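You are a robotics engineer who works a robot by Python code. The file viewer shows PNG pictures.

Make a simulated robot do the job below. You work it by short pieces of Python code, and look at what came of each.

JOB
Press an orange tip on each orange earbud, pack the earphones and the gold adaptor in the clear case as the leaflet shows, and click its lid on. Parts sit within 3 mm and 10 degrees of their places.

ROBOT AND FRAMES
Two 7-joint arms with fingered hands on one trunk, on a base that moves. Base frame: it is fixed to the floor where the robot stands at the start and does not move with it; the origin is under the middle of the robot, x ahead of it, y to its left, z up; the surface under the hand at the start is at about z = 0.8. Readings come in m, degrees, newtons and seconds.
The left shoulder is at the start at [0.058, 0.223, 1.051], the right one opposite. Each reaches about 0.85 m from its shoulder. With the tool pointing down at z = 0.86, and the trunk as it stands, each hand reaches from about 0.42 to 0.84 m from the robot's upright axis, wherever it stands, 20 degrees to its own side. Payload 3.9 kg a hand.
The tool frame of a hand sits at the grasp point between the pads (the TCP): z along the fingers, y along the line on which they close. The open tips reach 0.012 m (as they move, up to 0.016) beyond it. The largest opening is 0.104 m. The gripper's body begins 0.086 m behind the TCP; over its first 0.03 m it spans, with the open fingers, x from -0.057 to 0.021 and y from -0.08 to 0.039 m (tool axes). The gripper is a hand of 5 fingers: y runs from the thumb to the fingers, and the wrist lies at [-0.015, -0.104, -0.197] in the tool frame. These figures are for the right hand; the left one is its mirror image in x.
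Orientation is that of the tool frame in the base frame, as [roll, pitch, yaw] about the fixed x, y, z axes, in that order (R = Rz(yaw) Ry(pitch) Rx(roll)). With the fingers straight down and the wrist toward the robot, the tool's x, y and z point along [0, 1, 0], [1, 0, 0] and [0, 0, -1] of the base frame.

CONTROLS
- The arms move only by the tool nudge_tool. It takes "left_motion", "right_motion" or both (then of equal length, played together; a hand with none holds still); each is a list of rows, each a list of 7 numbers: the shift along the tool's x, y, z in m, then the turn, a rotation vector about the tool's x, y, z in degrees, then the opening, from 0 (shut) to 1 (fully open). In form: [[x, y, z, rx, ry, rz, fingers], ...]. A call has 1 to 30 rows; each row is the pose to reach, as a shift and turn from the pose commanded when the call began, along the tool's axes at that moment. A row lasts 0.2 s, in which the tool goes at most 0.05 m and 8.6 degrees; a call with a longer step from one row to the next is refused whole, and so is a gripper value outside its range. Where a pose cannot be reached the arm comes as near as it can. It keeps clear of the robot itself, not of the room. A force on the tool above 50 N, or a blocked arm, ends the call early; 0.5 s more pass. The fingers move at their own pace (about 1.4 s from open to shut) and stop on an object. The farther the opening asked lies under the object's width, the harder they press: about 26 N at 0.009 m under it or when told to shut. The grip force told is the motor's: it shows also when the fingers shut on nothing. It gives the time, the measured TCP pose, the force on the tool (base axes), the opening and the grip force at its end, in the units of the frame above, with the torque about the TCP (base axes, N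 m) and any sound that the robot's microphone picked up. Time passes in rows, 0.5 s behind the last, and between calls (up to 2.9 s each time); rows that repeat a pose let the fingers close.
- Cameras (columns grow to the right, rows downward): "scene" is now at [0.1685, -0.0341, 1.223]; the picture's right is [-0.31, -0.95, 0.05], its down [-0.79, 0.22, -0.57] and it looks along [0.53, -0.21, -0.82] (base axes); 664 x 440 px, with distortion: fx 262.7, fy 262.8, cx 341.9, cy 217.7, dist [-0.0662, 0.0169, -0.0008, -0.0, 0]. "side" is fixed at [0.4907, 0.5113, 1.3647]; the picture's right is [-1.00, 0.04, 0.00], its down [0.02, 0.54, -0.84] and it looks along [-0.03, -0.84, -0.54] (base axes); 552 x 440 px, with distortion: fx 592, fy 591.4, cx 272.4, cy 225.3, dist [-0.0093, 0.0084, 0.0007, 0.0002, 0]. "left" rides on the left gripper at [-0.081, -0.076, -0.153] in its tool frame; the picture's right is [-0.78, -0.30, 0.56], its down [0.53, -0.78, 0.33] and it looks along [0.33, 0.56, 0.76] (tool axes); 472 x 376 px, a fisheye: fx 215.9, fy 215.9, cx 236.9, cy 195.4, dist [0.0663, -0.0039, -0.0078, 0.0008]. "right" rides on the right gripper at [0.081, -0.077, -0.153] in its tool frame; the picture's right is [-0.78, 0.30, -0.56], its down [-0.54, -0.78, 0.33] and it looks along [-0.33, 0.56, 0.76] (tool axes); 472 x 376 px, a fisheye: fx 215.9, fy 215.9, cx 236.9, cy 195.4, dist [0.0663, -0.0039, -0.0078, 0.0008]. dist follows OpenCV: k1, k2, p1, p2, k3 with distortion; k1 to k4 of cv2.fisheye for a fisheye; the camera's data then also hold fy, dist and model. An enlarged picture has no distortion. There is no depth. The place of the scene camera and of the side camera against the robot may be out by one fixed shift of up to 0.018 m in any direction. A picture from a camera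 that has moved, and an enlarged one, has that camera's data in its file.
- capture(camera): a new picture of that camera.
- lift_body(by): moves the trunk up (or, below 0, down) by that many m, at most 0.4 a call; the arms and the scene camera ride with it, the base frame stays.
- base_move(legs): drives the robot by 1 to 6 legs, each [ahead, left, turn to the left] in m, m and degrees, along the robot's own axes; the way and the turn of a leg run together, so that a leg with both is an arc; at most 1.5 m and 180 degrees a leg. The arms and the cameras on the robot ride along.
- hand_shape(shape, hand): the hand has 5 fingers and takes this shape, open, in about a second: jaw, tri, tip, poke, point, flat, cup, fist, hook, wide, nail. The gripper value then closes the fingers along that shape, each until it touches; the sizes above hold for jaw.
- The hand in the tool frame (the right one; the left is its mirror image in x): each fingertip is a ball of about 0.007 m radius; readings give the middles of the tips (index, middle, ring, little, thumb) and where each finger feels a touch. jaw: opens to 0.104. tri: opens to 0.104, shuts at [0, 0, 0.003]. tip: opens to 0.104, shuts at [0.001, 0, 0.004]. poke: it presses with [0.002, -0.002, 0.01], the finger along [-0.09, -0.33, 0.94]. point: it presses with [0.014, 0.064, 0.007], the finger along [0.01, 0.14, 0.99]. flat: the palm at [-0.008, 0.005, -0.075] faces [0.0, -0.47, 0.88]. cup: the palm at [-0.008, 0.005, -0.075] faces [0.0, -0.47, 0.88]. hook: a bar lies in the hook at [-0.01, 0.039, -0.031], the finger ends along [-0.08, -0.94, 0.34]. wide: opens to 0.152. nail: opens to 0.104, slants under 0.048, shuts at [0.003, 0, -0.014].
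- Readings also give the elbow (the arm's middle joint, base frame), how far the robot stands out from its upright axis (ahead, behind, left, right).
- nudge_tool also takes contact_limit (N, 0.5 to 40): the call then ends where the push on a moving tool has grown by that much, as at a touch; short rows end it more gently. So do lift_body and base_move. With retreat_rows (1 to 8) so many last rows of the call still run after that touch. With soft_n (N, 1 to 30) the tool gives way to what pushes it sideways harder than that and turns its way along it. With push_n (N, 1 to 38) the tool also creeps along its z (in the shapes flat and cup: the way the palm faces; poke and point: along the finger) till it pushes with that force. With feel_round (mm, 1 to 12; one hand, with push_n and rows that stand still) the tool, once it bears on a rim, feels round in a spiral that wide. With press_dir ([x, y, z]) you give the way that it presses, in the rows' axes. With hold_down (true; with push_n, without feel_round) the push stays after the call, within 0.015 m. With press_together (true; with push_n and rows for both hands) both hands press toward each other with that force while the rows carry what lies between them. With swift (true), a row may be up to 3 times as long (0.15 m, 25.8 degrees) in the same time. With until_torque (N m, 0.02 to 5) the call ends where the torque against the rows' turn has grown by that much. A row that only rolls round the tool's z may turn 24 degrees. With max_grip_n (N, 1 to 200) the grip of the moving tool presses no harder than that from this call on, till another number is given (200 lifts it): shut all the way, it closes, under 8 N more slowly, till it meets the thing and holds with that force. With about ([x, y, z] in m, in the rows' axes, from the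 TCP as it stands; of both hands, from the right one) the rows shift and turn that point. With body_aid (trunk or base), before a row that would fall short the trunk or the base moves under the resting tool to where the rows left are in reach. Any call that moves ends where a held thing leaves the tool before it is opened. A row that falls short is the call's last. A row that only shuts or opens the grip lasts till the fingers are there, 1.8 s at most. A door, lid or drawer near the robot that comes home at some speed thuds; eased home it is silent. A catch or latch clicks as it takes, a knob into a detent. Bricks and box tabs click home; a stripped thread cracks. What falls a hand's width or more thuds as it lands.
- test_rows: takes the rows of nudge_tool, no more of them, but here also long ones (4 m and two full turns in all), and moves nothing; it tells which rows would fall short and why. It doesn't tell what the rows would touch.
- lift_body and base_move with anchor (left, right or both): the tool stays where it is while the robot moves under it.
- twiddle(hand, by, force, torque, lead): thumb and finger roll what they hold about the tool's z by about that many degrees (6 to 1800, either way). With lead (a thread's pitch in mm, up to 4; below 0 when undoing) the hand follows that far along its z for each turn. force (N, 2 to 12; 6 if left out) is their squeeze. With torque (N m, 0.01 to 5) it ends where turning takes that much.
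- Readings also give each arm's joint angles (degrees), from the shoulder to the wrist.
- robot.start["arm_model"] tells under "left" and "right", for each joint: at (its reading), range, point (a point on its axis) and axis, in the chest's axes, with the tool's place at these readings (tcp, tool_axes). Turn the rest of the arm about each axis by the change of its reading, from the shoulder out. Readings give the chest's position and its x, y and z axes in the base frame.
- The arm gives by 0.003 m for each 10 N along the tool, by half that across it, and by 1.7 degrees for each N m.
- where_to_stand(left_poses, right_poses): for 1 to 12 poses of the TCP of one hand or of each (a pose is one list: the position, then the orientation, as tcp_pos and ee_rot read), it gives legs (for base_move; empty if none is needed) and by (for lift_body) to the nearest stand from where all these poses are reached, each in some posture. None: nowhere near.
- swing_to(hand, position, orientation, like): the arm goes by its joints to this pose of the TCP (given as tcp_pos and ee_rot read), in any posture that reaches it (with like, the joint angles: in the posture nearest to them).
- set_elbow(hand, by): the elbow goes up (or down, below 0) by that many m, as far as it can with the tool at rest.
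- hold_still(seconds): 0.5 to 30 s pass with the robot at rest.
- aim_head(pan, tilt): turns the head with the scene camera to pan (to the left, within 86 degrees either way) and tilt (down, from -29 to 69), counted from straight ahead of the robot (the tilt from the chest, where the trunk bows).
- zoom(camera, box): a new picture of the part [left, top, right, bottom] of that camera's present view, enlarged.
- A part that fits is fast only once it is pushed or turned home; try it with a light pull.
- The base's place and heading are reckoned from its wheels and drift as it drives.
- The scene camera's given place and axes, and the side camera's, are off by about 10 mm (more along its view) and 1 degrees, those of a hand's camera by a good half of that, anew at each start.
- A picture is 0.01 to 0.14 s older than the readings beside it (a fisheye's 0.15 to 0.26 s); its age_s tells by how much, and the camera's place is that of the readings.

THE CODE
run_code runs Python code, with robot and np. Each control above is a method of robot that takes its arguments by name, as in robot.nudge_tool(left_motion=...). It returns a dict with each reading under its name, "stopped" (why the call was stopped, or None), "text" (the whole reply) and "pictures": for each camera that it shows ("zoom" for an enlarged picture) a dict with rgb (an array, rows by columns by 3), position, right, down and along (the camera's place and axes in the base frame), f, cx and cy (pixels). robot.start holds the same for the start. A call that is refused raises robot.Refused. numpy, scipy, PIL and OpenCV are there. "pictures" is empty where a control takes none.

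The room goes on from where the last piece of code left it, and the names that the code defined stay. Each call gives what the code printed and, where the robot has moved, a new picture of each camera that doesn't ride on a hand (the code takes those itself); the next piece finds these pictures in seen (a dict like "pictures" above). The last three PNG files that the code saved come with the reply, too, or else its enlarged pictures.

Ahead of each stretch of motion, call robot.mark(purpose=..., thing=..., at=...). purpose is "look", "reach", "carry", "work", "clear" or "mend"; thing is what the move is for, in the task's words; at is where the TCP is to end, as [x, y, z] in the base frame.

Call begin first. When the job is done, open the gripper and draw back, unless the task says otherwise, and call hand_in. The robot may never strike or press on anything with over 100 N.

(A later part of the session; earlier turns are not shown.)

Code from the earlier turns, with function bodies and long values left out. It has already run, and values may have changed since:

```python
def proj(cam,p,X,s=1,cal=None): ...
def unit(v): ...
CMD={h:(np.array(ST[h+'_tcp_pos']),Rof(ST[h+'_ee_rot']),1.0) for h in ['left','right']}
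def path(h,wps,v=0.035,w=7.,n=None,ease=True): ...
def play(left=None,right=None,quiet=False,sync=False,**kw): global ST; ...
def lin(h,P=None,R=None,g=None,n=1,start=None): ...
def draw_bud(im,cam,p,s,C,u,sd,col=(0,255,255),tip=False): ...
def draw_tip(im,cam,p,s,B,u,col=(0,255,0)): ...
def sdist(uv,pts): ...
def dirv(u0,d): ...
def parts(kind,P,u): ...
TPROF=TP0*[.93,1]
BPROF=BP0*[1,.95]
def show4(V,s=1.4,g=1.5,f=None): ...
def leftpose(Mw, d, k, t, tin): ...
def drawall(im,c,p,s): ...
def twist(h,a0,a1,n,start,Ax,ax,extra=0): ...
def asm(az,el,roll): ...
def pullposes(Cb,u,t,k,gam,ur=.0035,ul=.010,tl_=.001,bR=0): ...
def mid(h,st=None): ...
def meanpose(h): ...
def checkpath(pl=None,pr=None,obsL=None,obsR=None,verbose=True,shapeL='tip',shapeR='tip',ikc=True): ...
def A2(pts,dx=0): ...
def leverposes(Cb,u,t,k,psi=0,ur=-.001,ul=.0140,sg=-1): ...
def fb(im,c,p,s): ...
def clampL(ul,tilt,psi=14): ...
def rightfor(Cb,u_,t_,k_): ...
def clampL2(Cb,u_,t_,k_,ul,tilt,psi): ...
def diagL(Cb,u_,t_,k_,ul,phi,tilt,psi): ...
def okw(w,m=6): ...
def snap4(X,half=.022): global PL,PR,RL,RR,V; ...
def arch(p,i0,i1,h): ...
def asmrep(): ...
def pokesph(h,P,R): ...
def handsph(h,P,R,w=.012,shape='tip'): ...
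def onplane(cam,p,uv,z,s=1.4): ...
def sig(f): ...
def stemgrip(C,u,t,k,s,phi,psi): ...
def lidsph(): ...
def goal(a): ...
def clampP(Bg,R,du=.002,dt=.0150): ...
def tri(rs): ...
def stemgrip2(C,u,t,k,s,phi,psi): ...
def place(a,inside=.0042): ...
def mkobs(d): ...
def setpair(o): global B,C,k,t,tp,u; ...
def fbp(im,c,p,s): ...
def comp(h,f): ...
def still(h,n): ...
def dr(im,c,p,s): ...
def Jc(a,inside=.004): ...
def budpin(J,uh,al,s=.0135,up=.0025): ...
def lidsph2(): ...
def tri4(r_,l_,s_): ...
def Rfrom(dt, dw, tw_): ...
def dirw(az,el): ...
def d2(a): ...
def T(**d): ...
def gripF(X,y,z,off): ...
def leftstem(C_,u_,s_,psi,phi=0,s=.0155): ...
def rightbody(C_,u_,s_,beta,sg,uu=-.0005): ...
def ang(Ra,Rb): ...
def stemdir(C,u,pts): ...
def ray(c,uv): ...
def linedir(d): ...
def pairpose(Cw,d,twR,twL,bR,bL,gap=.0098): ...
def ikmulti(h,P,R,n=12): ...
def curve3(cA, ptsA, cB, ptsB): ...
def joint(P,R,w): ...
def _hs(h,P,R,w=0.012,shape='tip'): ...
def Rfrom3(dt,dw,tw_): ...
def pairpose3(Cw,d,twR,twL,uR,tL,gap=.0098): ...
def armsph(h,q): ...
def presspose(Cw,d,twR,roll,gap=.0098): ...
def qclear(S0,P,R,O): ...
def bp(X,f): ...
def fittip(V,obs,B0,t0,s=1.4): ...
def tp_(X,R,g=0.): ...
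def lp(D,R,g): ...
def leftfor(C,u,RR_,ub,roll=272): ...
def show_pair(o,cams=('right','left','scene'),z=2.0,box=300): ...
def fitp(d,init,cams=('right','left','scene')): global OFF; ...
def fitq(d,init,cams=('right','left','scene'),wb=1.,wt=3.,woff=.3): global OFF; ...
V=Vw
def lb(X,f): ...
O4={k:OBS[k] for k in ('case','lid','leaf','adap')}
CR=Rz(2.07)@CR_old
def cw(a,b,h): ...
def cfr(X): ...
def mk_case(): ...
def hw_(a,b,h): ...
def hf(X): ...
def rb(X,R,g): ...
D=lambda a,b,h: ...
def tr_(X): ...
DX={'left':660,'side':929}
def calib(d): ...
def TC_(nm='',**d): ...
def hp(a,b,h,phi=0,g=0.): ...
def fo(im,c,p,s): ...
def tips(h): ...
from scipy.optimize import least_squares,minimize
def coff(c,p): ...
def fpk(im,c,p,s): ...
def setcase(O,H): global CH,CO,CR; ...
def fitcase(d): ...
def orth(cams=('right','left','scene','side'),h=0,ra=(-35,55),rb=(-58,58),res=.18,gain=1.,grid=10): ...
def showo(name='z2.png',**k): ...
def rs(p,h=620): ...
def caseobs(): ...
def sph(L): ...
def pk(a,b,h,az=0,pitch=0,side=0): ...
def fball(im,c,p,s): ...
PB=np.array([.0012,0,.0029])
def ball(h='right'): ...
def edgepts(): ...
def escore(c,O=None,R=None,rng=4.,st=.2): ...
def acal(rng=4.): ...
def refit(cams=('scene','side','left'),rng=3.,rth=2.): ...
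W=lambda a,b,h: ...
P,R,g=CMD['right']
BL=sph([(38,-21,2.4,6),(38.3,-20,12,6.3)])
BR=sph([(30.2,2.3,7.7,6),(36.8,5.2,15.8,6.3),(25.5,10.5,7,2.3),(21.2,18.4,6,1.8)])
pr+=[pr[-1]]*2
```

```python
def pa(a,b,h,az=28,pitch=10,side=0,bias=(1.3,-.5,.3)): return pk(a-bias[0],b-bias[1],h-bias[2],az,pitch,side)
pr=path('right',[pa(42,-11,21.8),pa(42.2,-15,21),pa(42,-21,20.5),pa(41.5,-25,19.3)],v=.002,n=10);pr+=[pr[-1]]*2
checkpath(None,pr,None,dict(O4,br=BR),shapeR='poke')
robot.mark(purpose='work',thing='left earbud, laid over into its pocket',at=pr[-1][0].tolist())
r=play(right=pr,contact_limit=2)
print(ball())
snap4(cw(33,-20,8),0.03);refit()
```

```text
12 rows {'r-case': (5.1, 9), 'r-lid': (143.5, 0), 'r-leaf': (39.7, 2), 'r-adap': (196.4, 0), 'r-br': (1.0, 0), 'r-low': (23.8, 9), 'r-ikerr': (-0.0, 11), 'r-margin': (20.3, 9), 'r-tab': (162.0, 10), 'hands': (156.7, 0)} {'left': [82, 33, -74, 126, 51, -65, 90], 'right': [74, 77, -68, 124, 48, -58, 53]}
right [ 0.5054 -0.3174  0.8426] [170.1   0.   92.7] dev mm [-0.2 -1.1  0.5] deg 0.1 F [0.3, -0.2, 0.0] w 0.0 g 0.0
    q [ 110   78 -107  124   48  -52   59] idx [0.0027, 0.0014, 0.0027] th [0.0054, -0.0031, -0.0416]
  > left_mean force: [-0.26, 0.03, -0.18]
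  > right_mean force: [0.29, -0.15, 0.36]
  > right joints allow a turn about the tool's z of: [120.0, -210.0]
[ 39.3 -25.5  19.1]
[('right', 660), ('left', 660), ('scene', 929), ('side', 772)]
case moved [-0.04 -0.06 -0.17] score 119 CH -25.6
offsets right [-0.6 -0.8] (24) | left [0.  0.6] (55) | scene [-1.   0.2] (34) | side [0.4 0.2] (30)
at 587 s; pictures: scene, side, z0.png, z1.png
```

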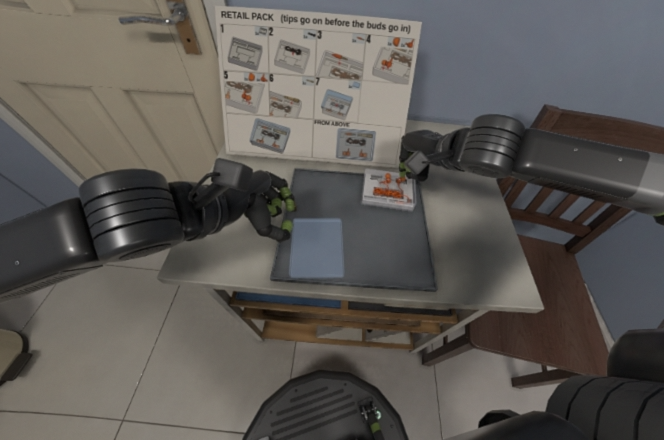

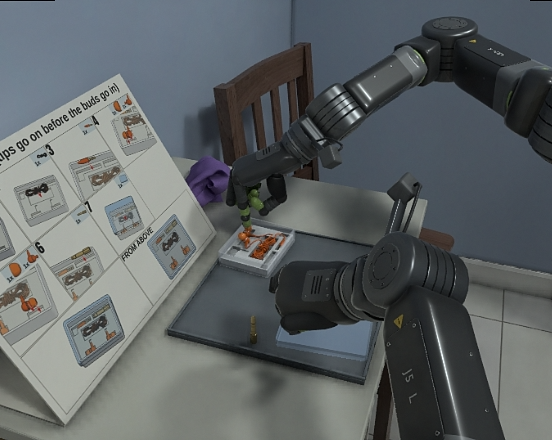

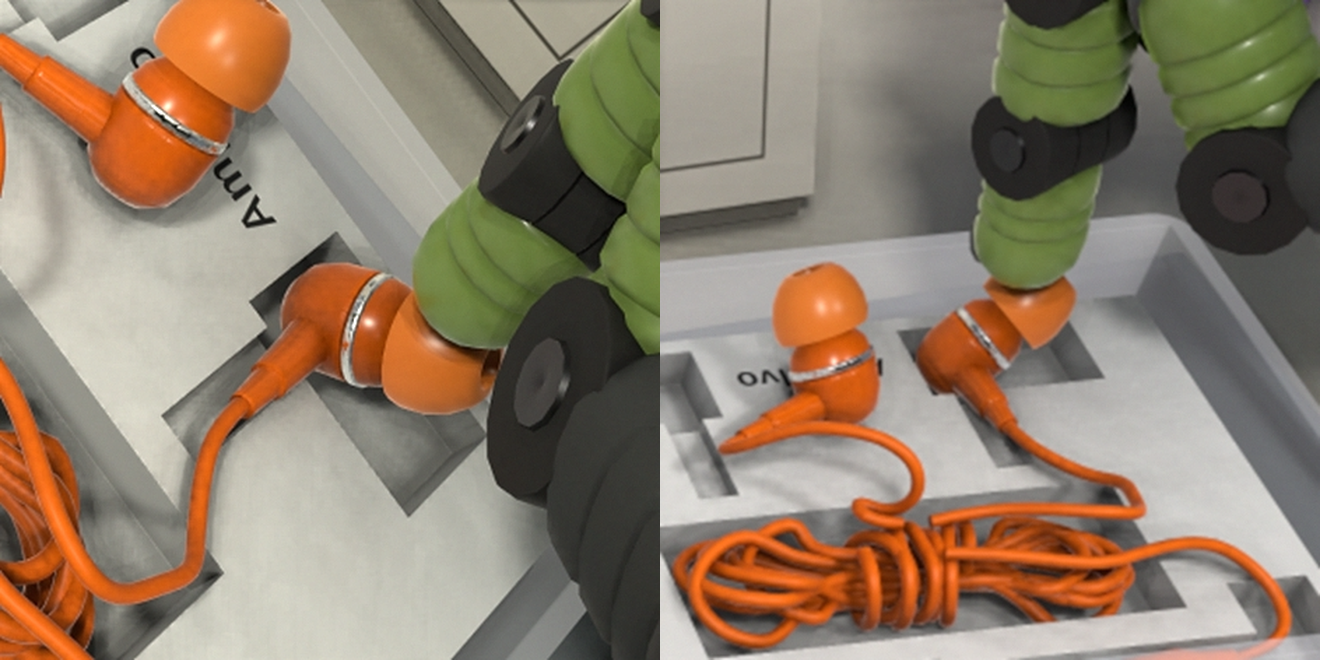

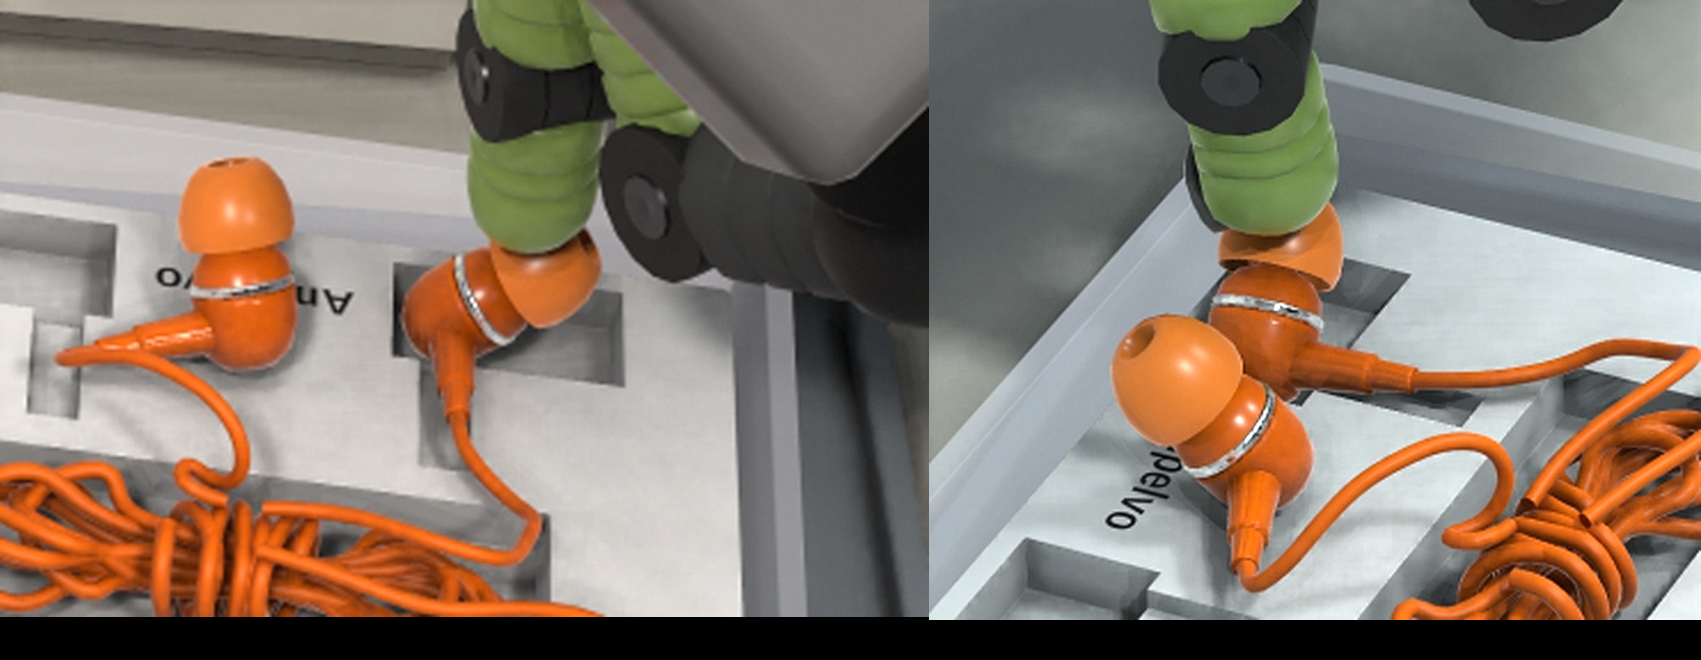

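```python
TC_('ball',right=(477,283),left=(1030,233),scene=(533,190),side=(1268,170))
pr=path('right',[pa(41.3,-28,17),pa(41,-30.3,14.3),pa(40.8,-30.8,10.5)],v=.002,n=9)
checkpath(None,pr,None,dict(O4,br=BR),shapeR='poke')
r=play(right=pr,contact_limit=2.5)
print(ball())
snap4(cw(33,-20,5),0.03);refit()
```

```text
ball [ 41.4 -26.1  19. ] [ 0.6 -0.7  0.2  1.1 -0.  -0.1 -0.1 -0.3]
9 rows {'r-case': (3.0, 7), 'r-lid': (153.3, 0), 'r-leaf': (40.4, 8), 'r-adap': (206.2, 8), 'r-br': (15.6, 0), 'r-low': (15.0, 8), 'r-ikerr': (-0.0, 8), 'r-margin': (19.9, 6), 'r-tab': (159.0, 8), 'hands': (169.4, 0)} {'left': [82, 33, -73, 126, 52, -65, 90], 'right': [74, 79, -70, 124, 47, -56, 54]}
right [ 0.5013 -0.3211  0.8341] [170.1   0.   92.7] dev mm [-1.   0.2  0.8] deg 0.3 F [-0.9, 0.3, 0.1] w 0.0 g 0.0
    q [ 109   79 -107  125   47  -52   60] idx [0.0027, 0.0014, 0.0027] th [0.0054, -0.0031, -0.0416]
  > right_touch: [[0.0041, 0.0026, 0.0112], -, -, -, -]
  > right joints allow a turn about the tool's z of: [120.0, -210.0]
[ 38.4 -29.9  12.8]
[('right', 660), ('left', 660), ('scene', 929), ('side', 772)]
case moved [-0.08 -0.13  0.08] score 137 CH -25.5
offsets right [ 0.  -1.4] (21) | left [0.  0.6] (66) | scene [-1.  0.] (33) | side [0.2 0.2] (34)
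at 589 s; pictures: scene, side, z0.png, z1.png
```

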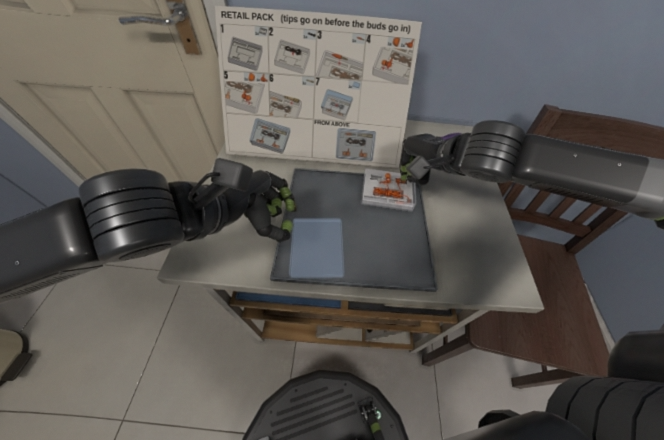

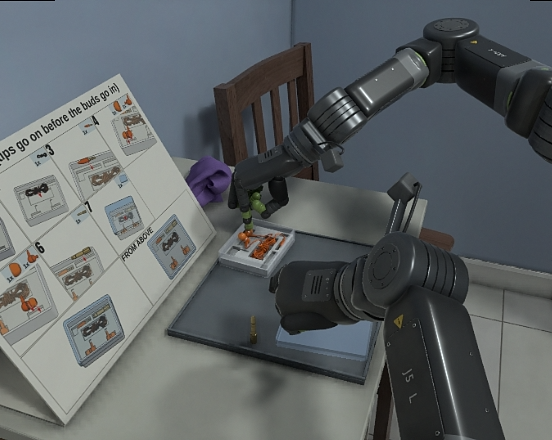

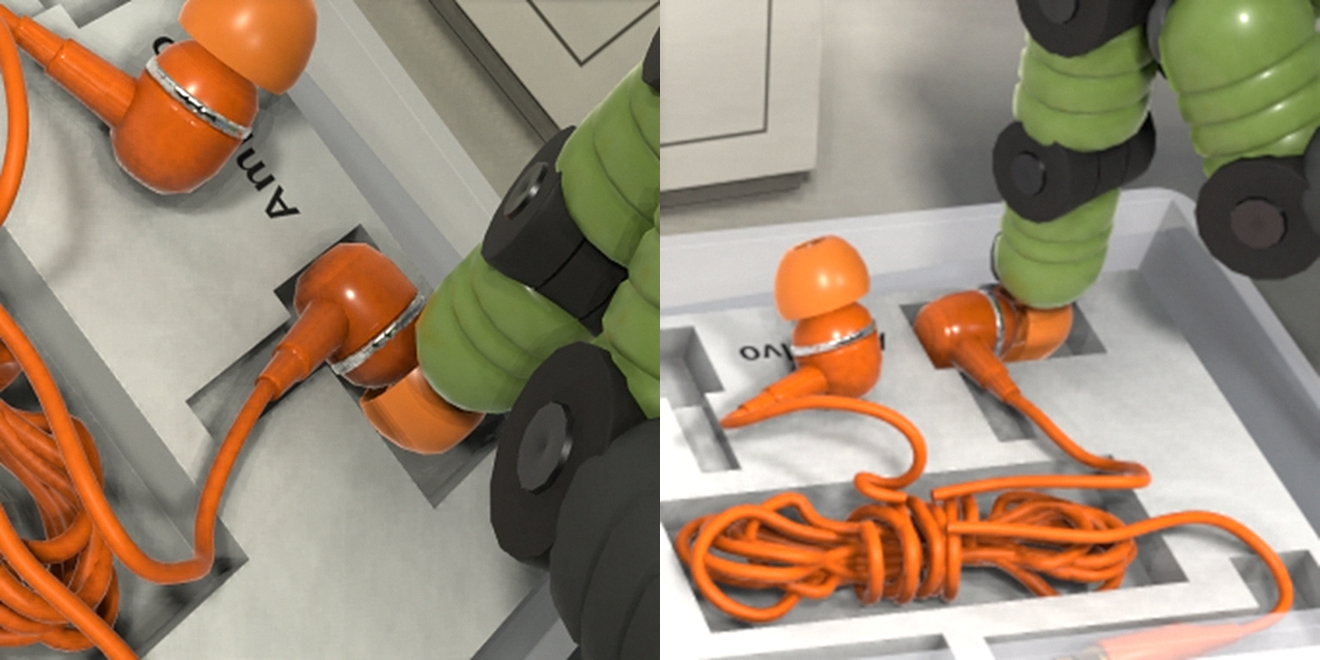

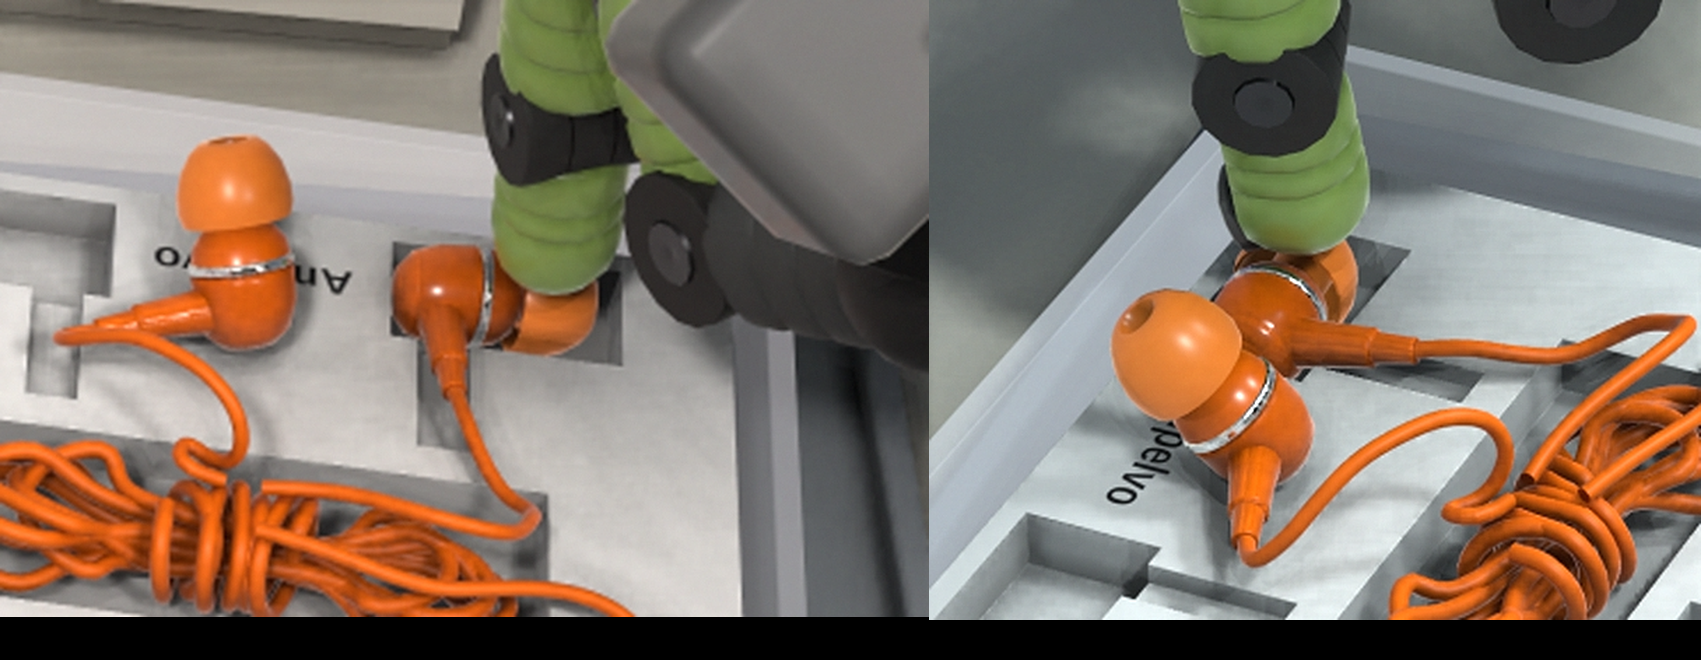

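```python
S_=TC_('L stem end',right=(267,385),left=(1012,394),scene=(454,390),side=(1418,349))
TC_('L stem root',right=(325,320),left=(966,349),scene=(441,323),side=(1305,340))
R_=TC_('L ring',right=(381,333),left=(980,322),scene=(469,297),side=(1275,312))
TC_('L back centre',right=(343,290),left=(943,330),scene=(433,292),side=(1263,332))
TC_('L cord bend',right=(200,570),left=(1146,474),scene=(537,520),side=(1686,321))
TC_('ball',right=(482,348),left=(1048,252),scene=(554,230),side=(1300,188));print(ball())
```

```text
L stem end [ 23.2 -21.5   2.7] [-0.  -0.  -0.1  0.3  0.1 -0.1 -0.  -0.3]
L stem root [ 35.  -20.4   1.1] [-0.  -0.1  0.1  0.4  0.  -0.3 -0.1 -0.1]
L ring [ 40.  -24.3   0.9] [-0.3 -0.6 -0.2  0.8  0.8 -0.5 -0.  -0.3]
L back centre [ 39.2 -19.2   1.2] [ 0.  -0.3  0.7  0.3 -0.3 -0.2 -0.3  0.2]
L cord bend [ -0.5 -28.6   8.9] [-1.6  0.7  0.6 -0.3 -0.2  0.3 -1.7 -0.9]
ball [ 40.2 -30.6  11.8] [ 0.4 -1.   0.1  1.2  0.4 -0.1 -0.1 -0.4]
[ 38.4 -29.8  12.8]
at 589 s; pictures: none, as the robot has not moved
```

```python
bz=(.7,-.3,.8)
pr=path('right',[pa(40.3,-31.2,14,bias=bz),pa(39.5,-26,16,bias=bz),pa(39,-21.5,15,bias=bz)],v=.003,n=5)
pr+=lin('right',*pa(39,-22.3,10.5,bias=bz)[:2],1.,5,start=pr[-1])
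robot.mark(purpose='work',thing='left earbud, pressed into its pocket',at=pr[-1][0].tolist())
r=play(right=pr,contact_limit=2.5)
print(ball())
snap4(cw(33,-20,5),0.03);refit()
```

```text
right [ 0.5043 -0.3128  0.8383] [170.    0.   92.7] dev mm [0. 0. 0.] deg 0.0 F [-0.1, 1.0, 2.3] w 0.0 g 0.0
    q [ 109   77 -107  125   47  -53   61] idx [0.0032, -0.0007, 0.0026] th [0.006, -0.004, -0.0407]
  > right_touch: [[0.0031, -0.0014, 0.0074], -, -, -, -]
  > right joints allow a turn about the tool's z of: [120.0, -210.0]
  > heard: pop
  > stopped in row 8 (right hand): the force on the tool changed by as much as was asked; the commanded pose now lies on the row's line, as far along as the tool got
STOPPED stopped in row 8 (right hand): the force on the tool changed by as much as was asked; the commanded pose now lies on the row's line, as far along as the tool got
[ 38.  -20.7  16.7]
[('right', 660), ('left', 660), ('scene', 929), ('side', 772)]
case moved [-0.29  0.25 -0.04] score 117 CH -25.5
offsets right [ 0. -1.] (15) | left [-0.2  0.6] (57) | scene [-1.  0.] (24) | side [0.2 0.4] (32)
at 592 s; pictures: scene, side, z0.png, z1.png
```

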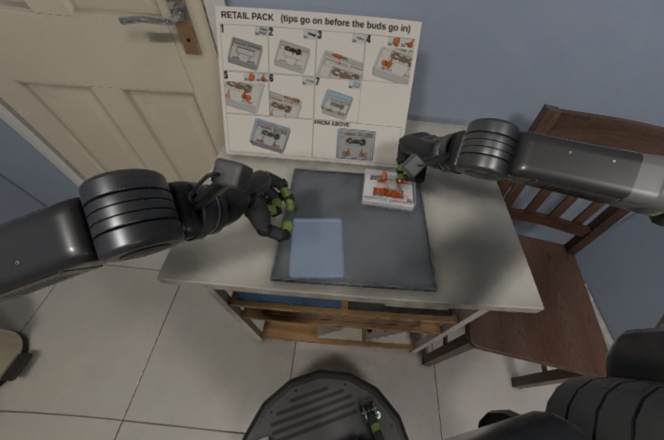

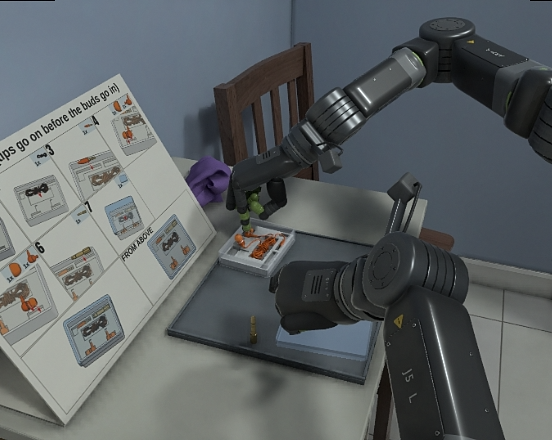

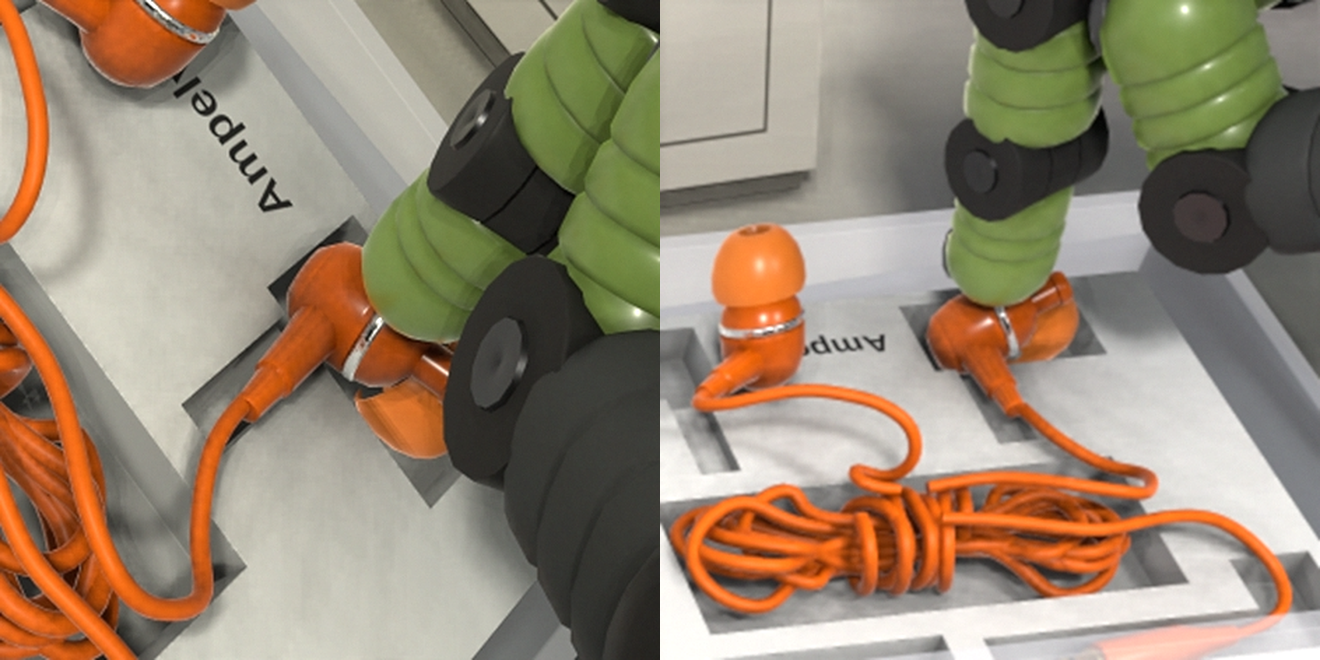

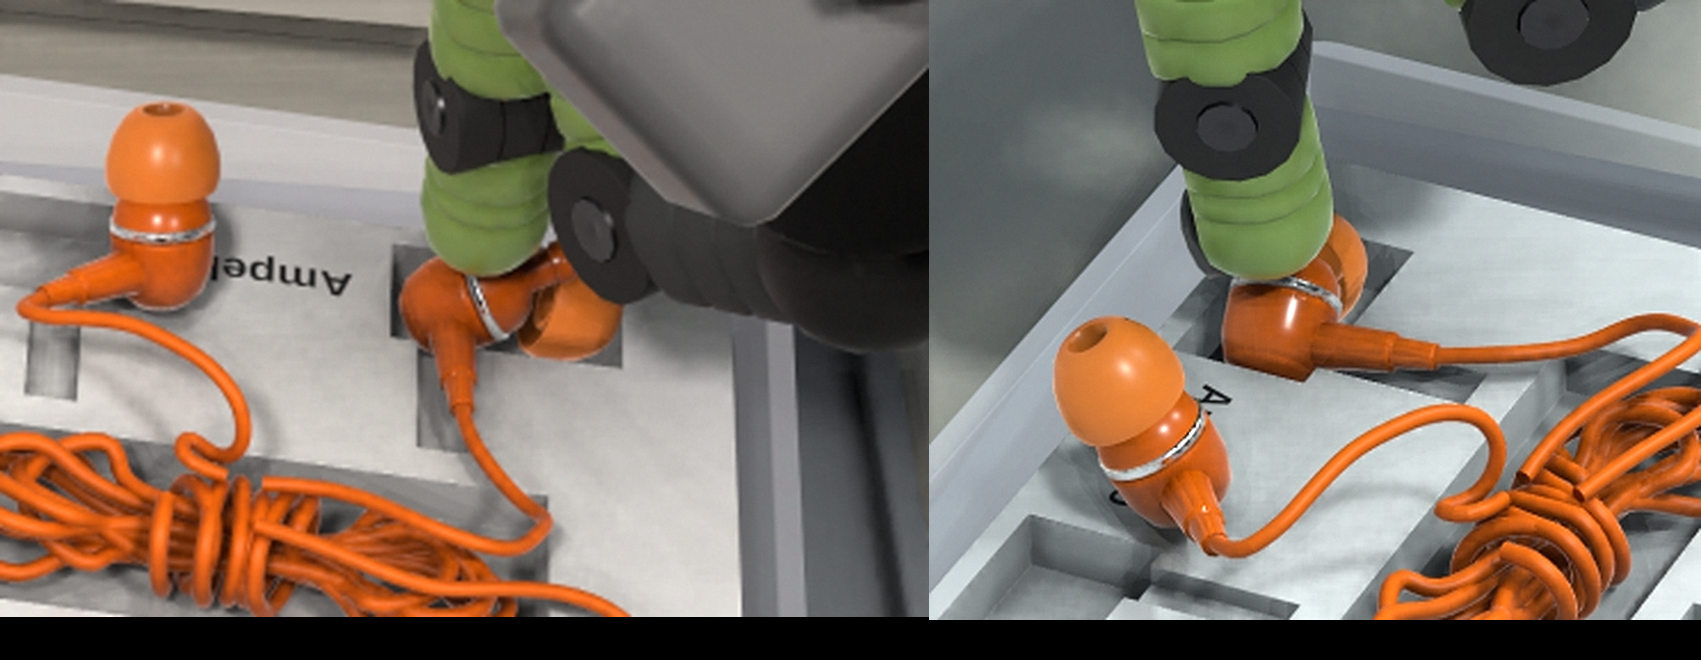

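```python
snap4(cw(40,-28,2),0.016);acal()
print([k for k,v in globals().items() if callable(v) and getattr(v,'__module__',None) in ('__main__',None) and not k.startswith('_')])
```

```text
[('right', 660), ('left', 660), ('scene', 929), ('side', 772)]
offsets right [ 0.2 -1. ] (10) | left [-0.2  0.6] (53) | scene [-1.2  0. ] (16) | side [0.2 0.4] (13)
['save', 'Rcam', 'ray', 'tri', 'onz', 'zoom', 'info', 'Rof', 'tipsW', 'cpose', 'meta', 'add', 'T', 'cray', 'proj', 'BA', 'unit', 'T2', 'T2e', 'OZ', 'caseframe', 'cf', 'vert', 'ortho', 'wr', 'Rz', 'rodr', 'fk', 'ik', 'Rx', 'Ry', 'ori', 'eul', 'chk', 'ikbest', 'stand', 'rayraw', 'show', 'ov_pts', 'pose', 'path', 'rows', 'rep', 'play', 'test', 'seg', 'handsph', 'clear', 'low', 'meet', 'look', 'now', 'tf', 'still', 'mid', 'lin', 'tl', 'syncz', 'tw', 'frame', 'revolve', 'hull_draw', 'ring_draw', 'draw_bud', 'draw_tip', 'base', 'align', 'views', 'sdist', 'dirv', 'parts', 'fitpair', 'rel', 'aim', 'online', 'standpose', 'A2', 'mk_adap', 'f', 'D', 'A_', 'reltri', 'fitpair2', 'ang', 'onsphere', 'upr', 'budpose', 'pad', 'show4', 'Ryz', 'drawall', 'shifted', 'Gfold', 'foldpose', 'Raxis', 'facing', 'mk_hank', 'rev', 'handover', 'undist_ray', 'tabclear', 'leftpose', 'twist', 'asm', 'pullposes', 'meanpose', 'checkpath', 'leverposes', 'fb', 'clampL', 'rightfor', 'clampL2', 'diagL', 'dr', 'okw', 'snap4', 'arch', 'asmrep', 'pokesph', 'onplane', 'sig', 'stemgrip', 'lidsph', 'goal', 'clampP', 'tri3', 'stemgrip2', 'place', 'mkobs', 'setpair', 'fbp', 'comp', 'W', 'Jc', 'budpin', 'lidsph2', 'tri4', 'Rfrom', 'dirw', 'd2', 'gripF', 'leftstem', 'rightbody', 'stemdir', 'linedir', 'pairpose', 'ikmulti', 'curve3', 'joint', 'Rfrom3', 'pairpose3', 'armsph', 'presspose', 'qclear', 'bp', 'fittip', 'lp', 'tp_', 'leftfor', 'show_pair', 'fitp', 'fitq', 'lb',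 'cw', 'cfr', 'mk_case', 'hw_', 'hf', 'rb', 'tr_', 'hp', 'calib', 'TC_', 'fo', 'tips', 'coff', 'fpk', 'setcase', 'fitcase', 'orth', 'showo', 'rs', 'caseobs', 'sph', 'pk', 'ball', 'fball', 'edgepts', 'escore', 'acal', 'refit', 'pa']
at 592 s; pictures: z0.png, z1.png
```

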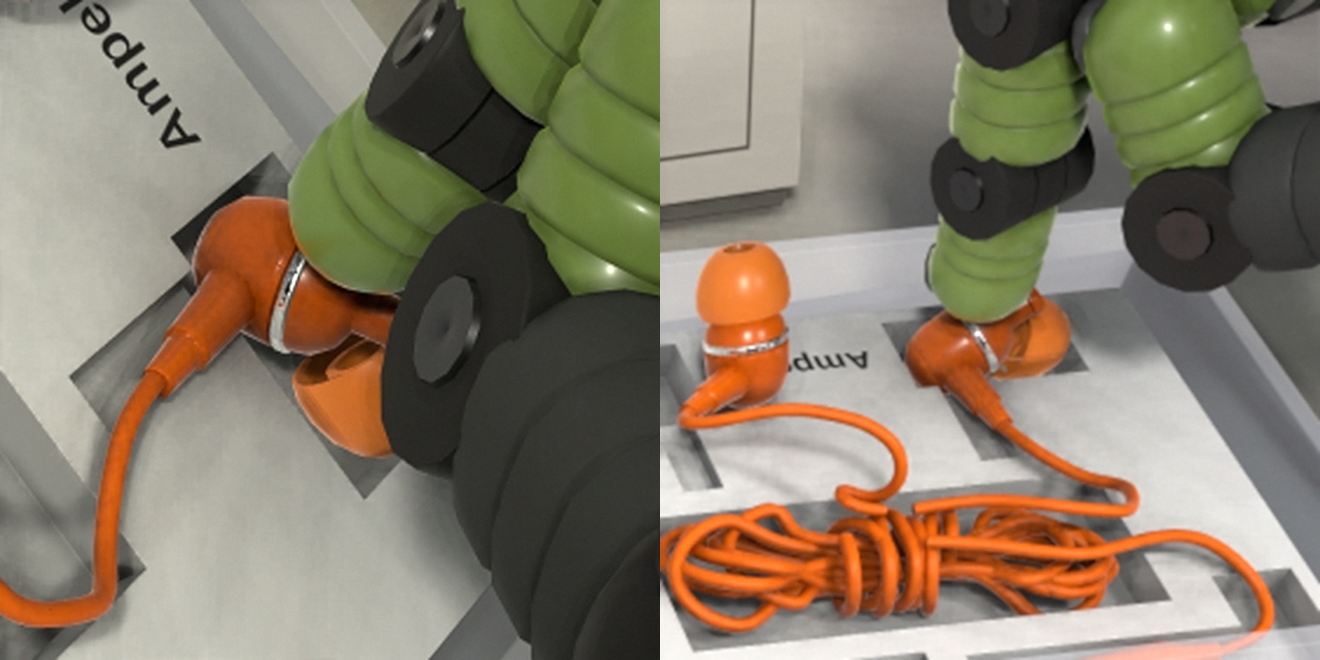

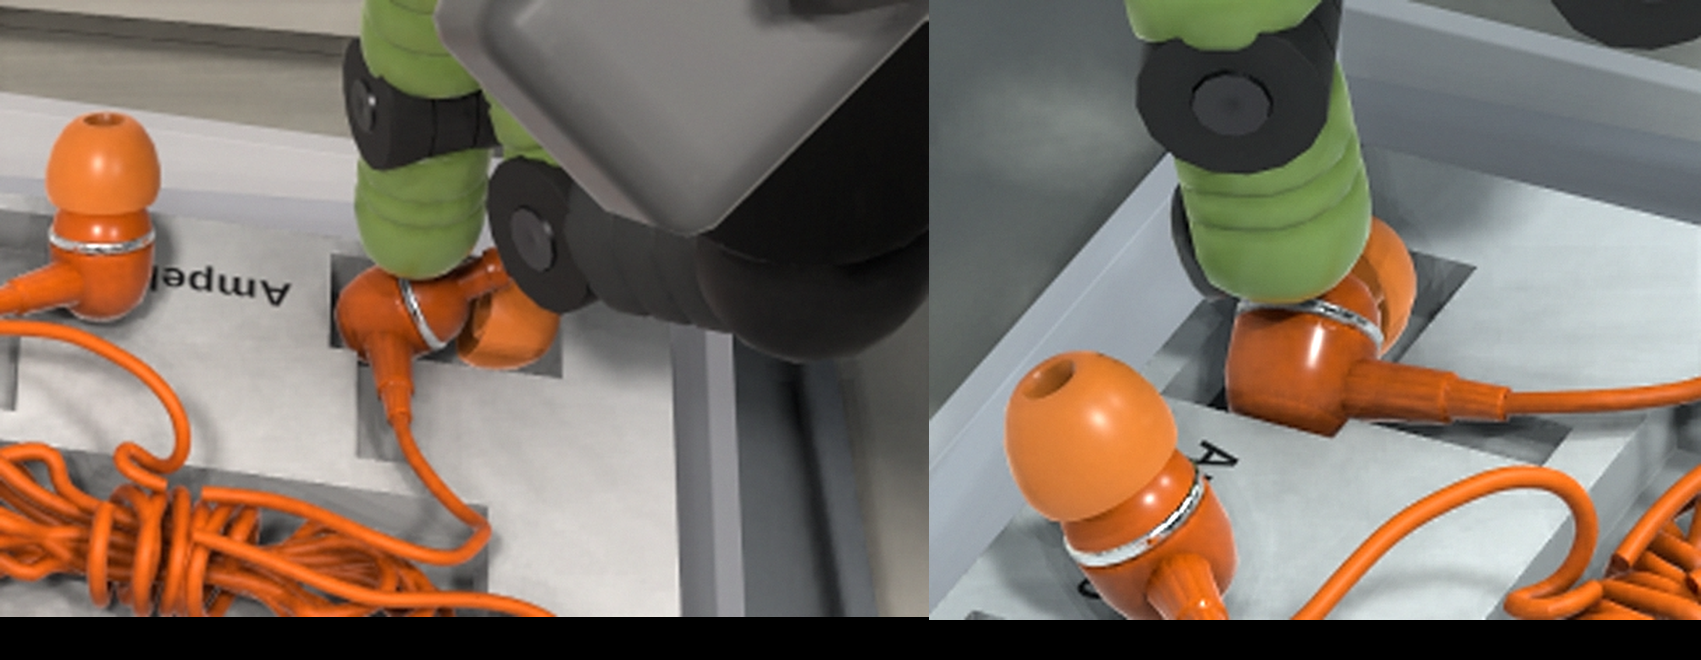

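```python
print('B',np.array(BPROF)*1e3);print('T',np.array(TPROF)*1e3)
print(presspose.__code__.co_filename,hp.__code__.co_filename,refit.__code__.co_filename)
```

```text
B [[-6.8     0.095 ]
 [-6.5     2.28  ]
 [-5.7     3.99  ]
 [-4.3     5.225 ]
 [-2.5     5.6525]
 [ 0.      5.7   ]
 [ 3.      5.7   ]
 [ 4.5     5.32  ]
 [ 6.      4.085 ]
 [ 6.8     2.66  ]
 [ 7.2     1.995 ]
 [10.5     1.995 ]
 [10.6     2.3275]
 [12.      2.3275]
 [12.3     1.995 ]]
T [[0.    5.85 ]
 [0.93  6.   ]
 [2.79  5.85 ]
 [4.65  5.4  ]
 [6.51  4.6  ]
 [7.905 3.7  ]
 [8.742 2.8  ]]
code340 code391 code420
at 592 s; pictures: none, as the robot has not moved
```

```python
import linecache,re
ks=sorted([k for k in linecache.cache if re.fullmatch(r'code\d+',k)],key=lambda k:int(k[4:]))
print(len(ks),ks[0],ks[-1])
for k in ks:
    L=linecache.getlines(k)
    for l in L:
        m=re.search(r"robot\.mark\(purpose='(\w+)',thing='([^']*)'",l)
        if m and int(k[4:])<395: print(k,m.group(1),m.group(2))
```

```text
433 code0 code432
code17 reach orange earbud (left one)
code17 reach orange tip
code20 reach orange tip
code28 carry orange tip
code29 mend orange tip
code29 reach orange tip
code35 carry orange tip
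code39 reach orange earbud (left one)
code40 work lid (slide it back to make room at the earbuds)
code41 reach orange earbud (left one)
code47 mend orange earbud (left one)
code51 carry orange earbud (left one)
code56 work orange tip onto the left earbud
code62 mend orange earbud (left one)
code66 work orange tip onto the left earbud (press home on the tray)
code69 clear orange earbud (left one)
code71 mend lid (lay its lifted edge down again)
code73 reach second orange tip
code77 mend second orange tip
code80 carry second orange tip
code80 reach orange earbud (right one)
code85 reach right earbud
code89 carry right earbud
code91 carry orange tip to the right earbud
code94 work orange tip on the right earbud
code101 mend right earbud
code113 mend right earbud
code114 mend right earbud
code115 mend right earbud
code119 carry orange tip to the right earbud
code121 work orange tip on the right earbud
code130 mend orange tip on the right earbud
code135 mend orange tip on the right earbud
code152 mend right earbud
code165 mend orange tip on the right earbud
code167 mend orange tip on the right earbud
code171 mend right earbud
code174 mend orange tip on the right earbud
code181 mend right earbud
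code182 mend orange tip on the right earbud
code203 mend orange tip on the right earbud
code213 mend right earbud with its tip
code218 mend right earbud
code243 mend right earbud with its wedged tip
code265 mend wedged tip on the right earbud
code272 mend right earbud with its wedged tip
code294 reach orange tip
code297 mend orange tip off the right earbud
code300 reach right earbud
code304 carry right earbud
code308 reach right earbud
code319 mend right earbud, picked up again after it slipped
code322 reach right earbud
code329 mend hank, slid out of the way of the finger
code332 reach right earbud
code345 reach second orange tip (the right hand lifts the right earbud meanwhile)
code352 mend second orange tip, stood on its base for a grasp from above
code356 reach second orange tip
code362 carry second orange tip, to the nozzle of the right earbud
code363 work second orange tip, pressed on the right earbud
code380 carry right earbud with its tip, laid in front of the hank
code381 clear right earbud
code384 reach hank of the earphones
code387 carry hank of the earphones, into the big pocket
at 592 s; pictures: none, as the robot has not moved
```

```python
P,R,g=CMD['right']
P1=P+CR@np.array([-.001,-.004,.018])
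robot.mark(purpose='mend',thing='left earbud, whose tip came off',at=P1.tolist())
pr=path('right',[(P+[0,0,.006],R,g),(P1,R,g)],v=.004,n=6);pr+=[pr[-1]]*2
r=play(right=pr)
print(ball())
snap4(cw(38,-27,3),0.02);refit()
```

```text
right [ 0.5005 -0.3161  0.856 ] [170.1  -0.1  92.8] dev mm [-1.2 -0.1 -0.3] deg 0.2 F [-0.5, -0.2, -0.2] w 0.0 g 0.1
    q [ 111   79 -105  125   51  -54   58] idx [0.0015, 0.0015, 0.0032] th [0.0072, -0.0033, -0.041]
  > left_mean force: [0.4, 0.06, 0.14]
  > right_mean force: [-0.27, -0.45, 0.33]
  > right joints allow a turn about the tool's z of: [120.0, -210.0]
[ 36.4 -24.6  33.1]
[('right', 660), ('left', 660), ('scene', 929), ('side', 772)]
case moved [ 0.07  0.13 -0.11] score 86 CH -25.6
offsets right [-1.  -1.2] (13) | left [0.  0.6] (50) | scene [-1.  0.] (18) | side [0.4 0.2] (15)
at 594 s; pictures: scene, side, z0.png, z1.png
```

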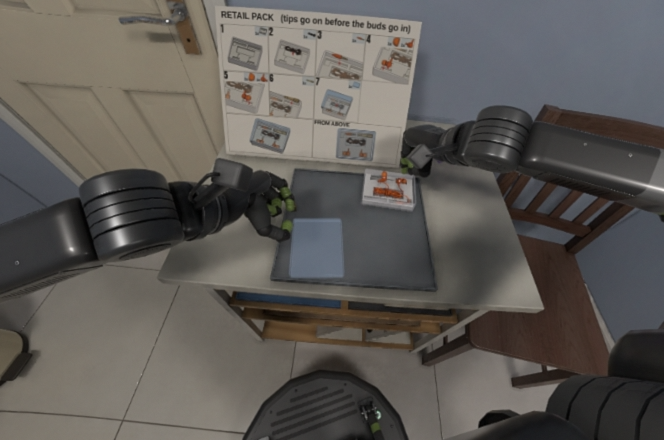

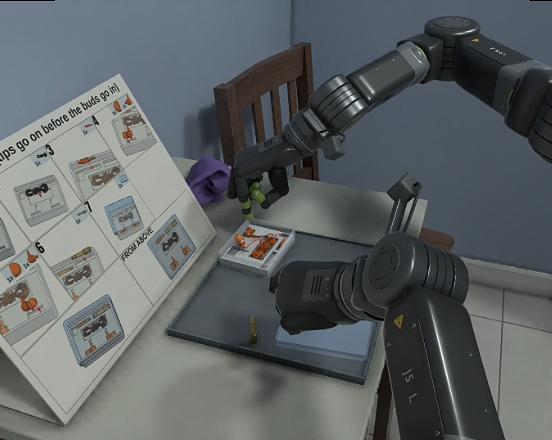

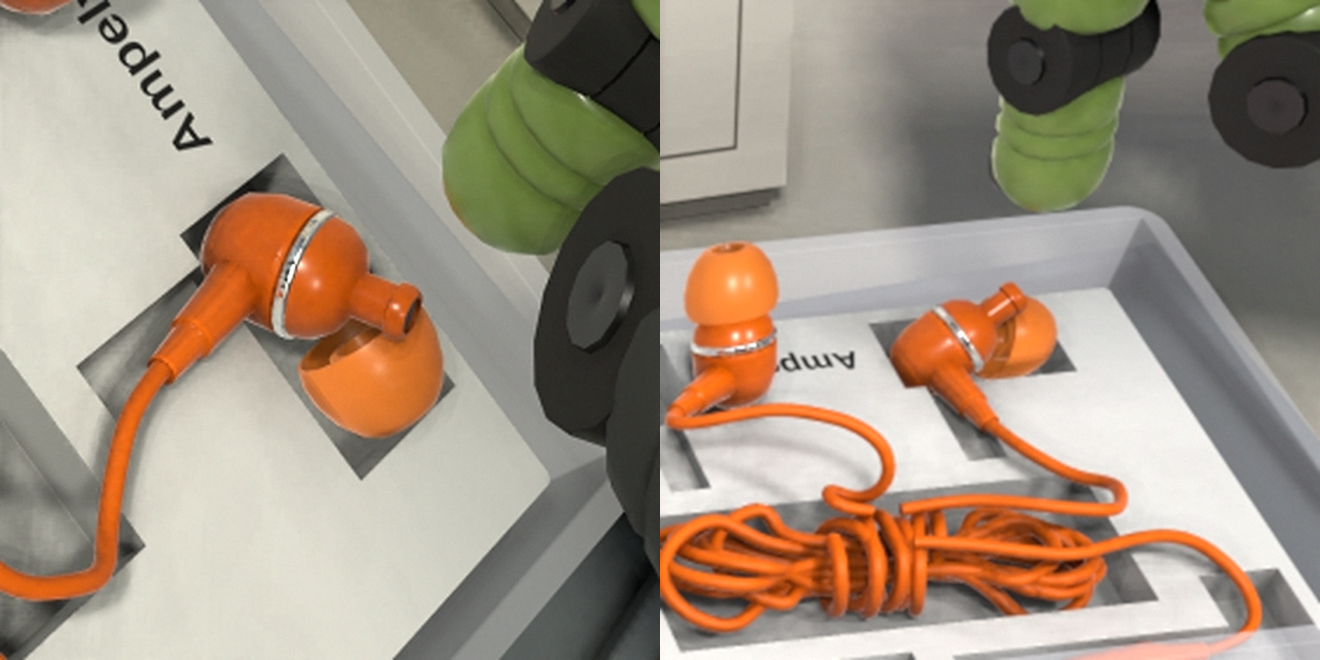

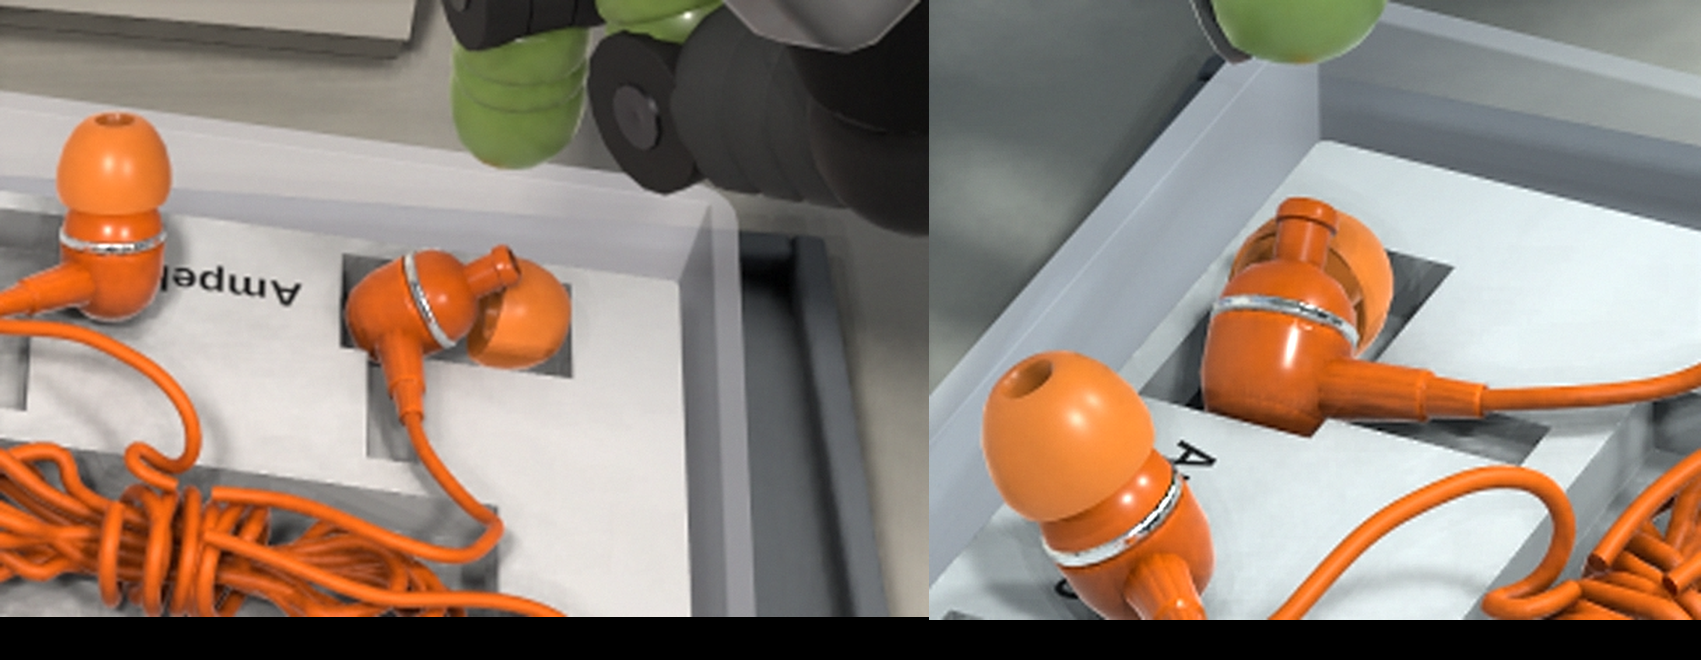

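```python
def cproj(c,X): return proj(c,V[c],np.atleast_2d(X),1.4)+coff(c,V[c])
def cdir(v): return CR@unit(np.array(v,float))
def fitc(kind,d,P0,u0,wd=0.):
    # d: cam -> {feature: raw pixels}; P0,u0 in the case frame
    P0=cw(*P0);u0=cdir(u0)
    def res(x):
        P=P0+x[:3]*1e-3;u=dirv(u0,x[3:5]*.02);G=parts(kind,P,u);e=[]
        for c,fs in d.items():
            sc=V[c]['f']*1.4/np.linalg.norm(P-V[c]['position'])*1e-3
            for f,pts in fs.items():
                pts=np.array(pts,float)-[DX.get(c,0),0];uv=cproj(c,G[f].reshape(-1,3))
                e+=list((uv[0]-pts).ravel()/sc/.15) if f in('hole','end') else list(sdist(uv,pts)/sc/.15)
        return np.r_[e,x[3:5]*wd]
    s=least_squares(res,np.zeros(5),loss='soft_l1');P=P0+s.x[:3]*1e-3;u=dirv(u0,s.x[3:5]*.02)
    print(kind,cfr(P),(u@CR).round(3),'rms',np.sqrt((s.fun**2).mean()).round(2));return P,u
def drawc(bud=None,tip=None,sd=None,withtip=False):
    def f(im,c,p,s):
        q=dict(p);o=coff(c,p)/1.4;q['cx']=p['cx']+o[0];q['cy']=p['cy']+o[1]
        if bud is not None: draw_bud(im,c,q,s,bud[0],bud[1],sd if sd is not None else -CR[:,0],tip=withtip)
        if tip is not None: draw_tip(im,c,q,s,tip[0],tip[1])
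    show4(V,f=f)
TP=fitc('tip',{'right':{'sil':[(300,372),(308,398),(335,422),(375,437),(415,425),(438,395),(443,365),(432,330)],'basering':[(303,369),(325,370),(355,356),(380,335)]},
 'left':{'sil':[(1057,333),(1050,310),(1050,352),(1030,371),(1005,378),(985,376)]},
 'scene':{'sil':[(571,312),(560,280),(535,260),(562,345),(535,365),(505,367),(475,355)],'basering':[(483,345),(490,320),(500,300)]},
 'side':{'sil':[(1393,285),(1385,250),(1360,220),(1233,280),(1245,245),(1385,325)]}},(40,-31,1),(0,-1,-.2))
BU=fitc('bud',{'right':{'end':(412,311),'body':[(201,250),(215,212),(250,193),(290,197),(350,225),(367,258),(320,335),(285,338),(250,322)]},
 'left':{'end':(1015,294),'body':[(891,356),(905,328),(930,312),(960,299),(996,340),(980,370)]},
 'scene':{'end':(512,265),'body':[(346,315),(358,283),(385,262),(425,249),(455,258),(470,325),(445,347)]},
 'side':{'end':(1305,207),'body':[(1201,370),(1207,325),(1225,283),(1255,263),(1345,300),(1357,340)]}},(39,-22.5,2.7),(0,-.86,.5))
S_=TC_('L stem end',right=(163,371),left=(991,425),scene=(411,415),side=(1484,399))
drawc(BU,TP,S_-BU[0])
```

```text
tip [ 41.5 -31.3   0.7] [-0.046 -0.989 -0.141] rms 1.86
bud [ 38.9 -22.4   1.1] [ 0.202 -0.791  0.577] rms 1.77
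L stem end [ 22.  -22.7   1.9] [-0.1  0.2 -0.2 -0.2  0.1  0.   0.1 -0.1]
[('right', 660), ('left', 660), ('scene', 929), ('side', 772)]
at 594 s; pictures: z0.png, z1.png
```

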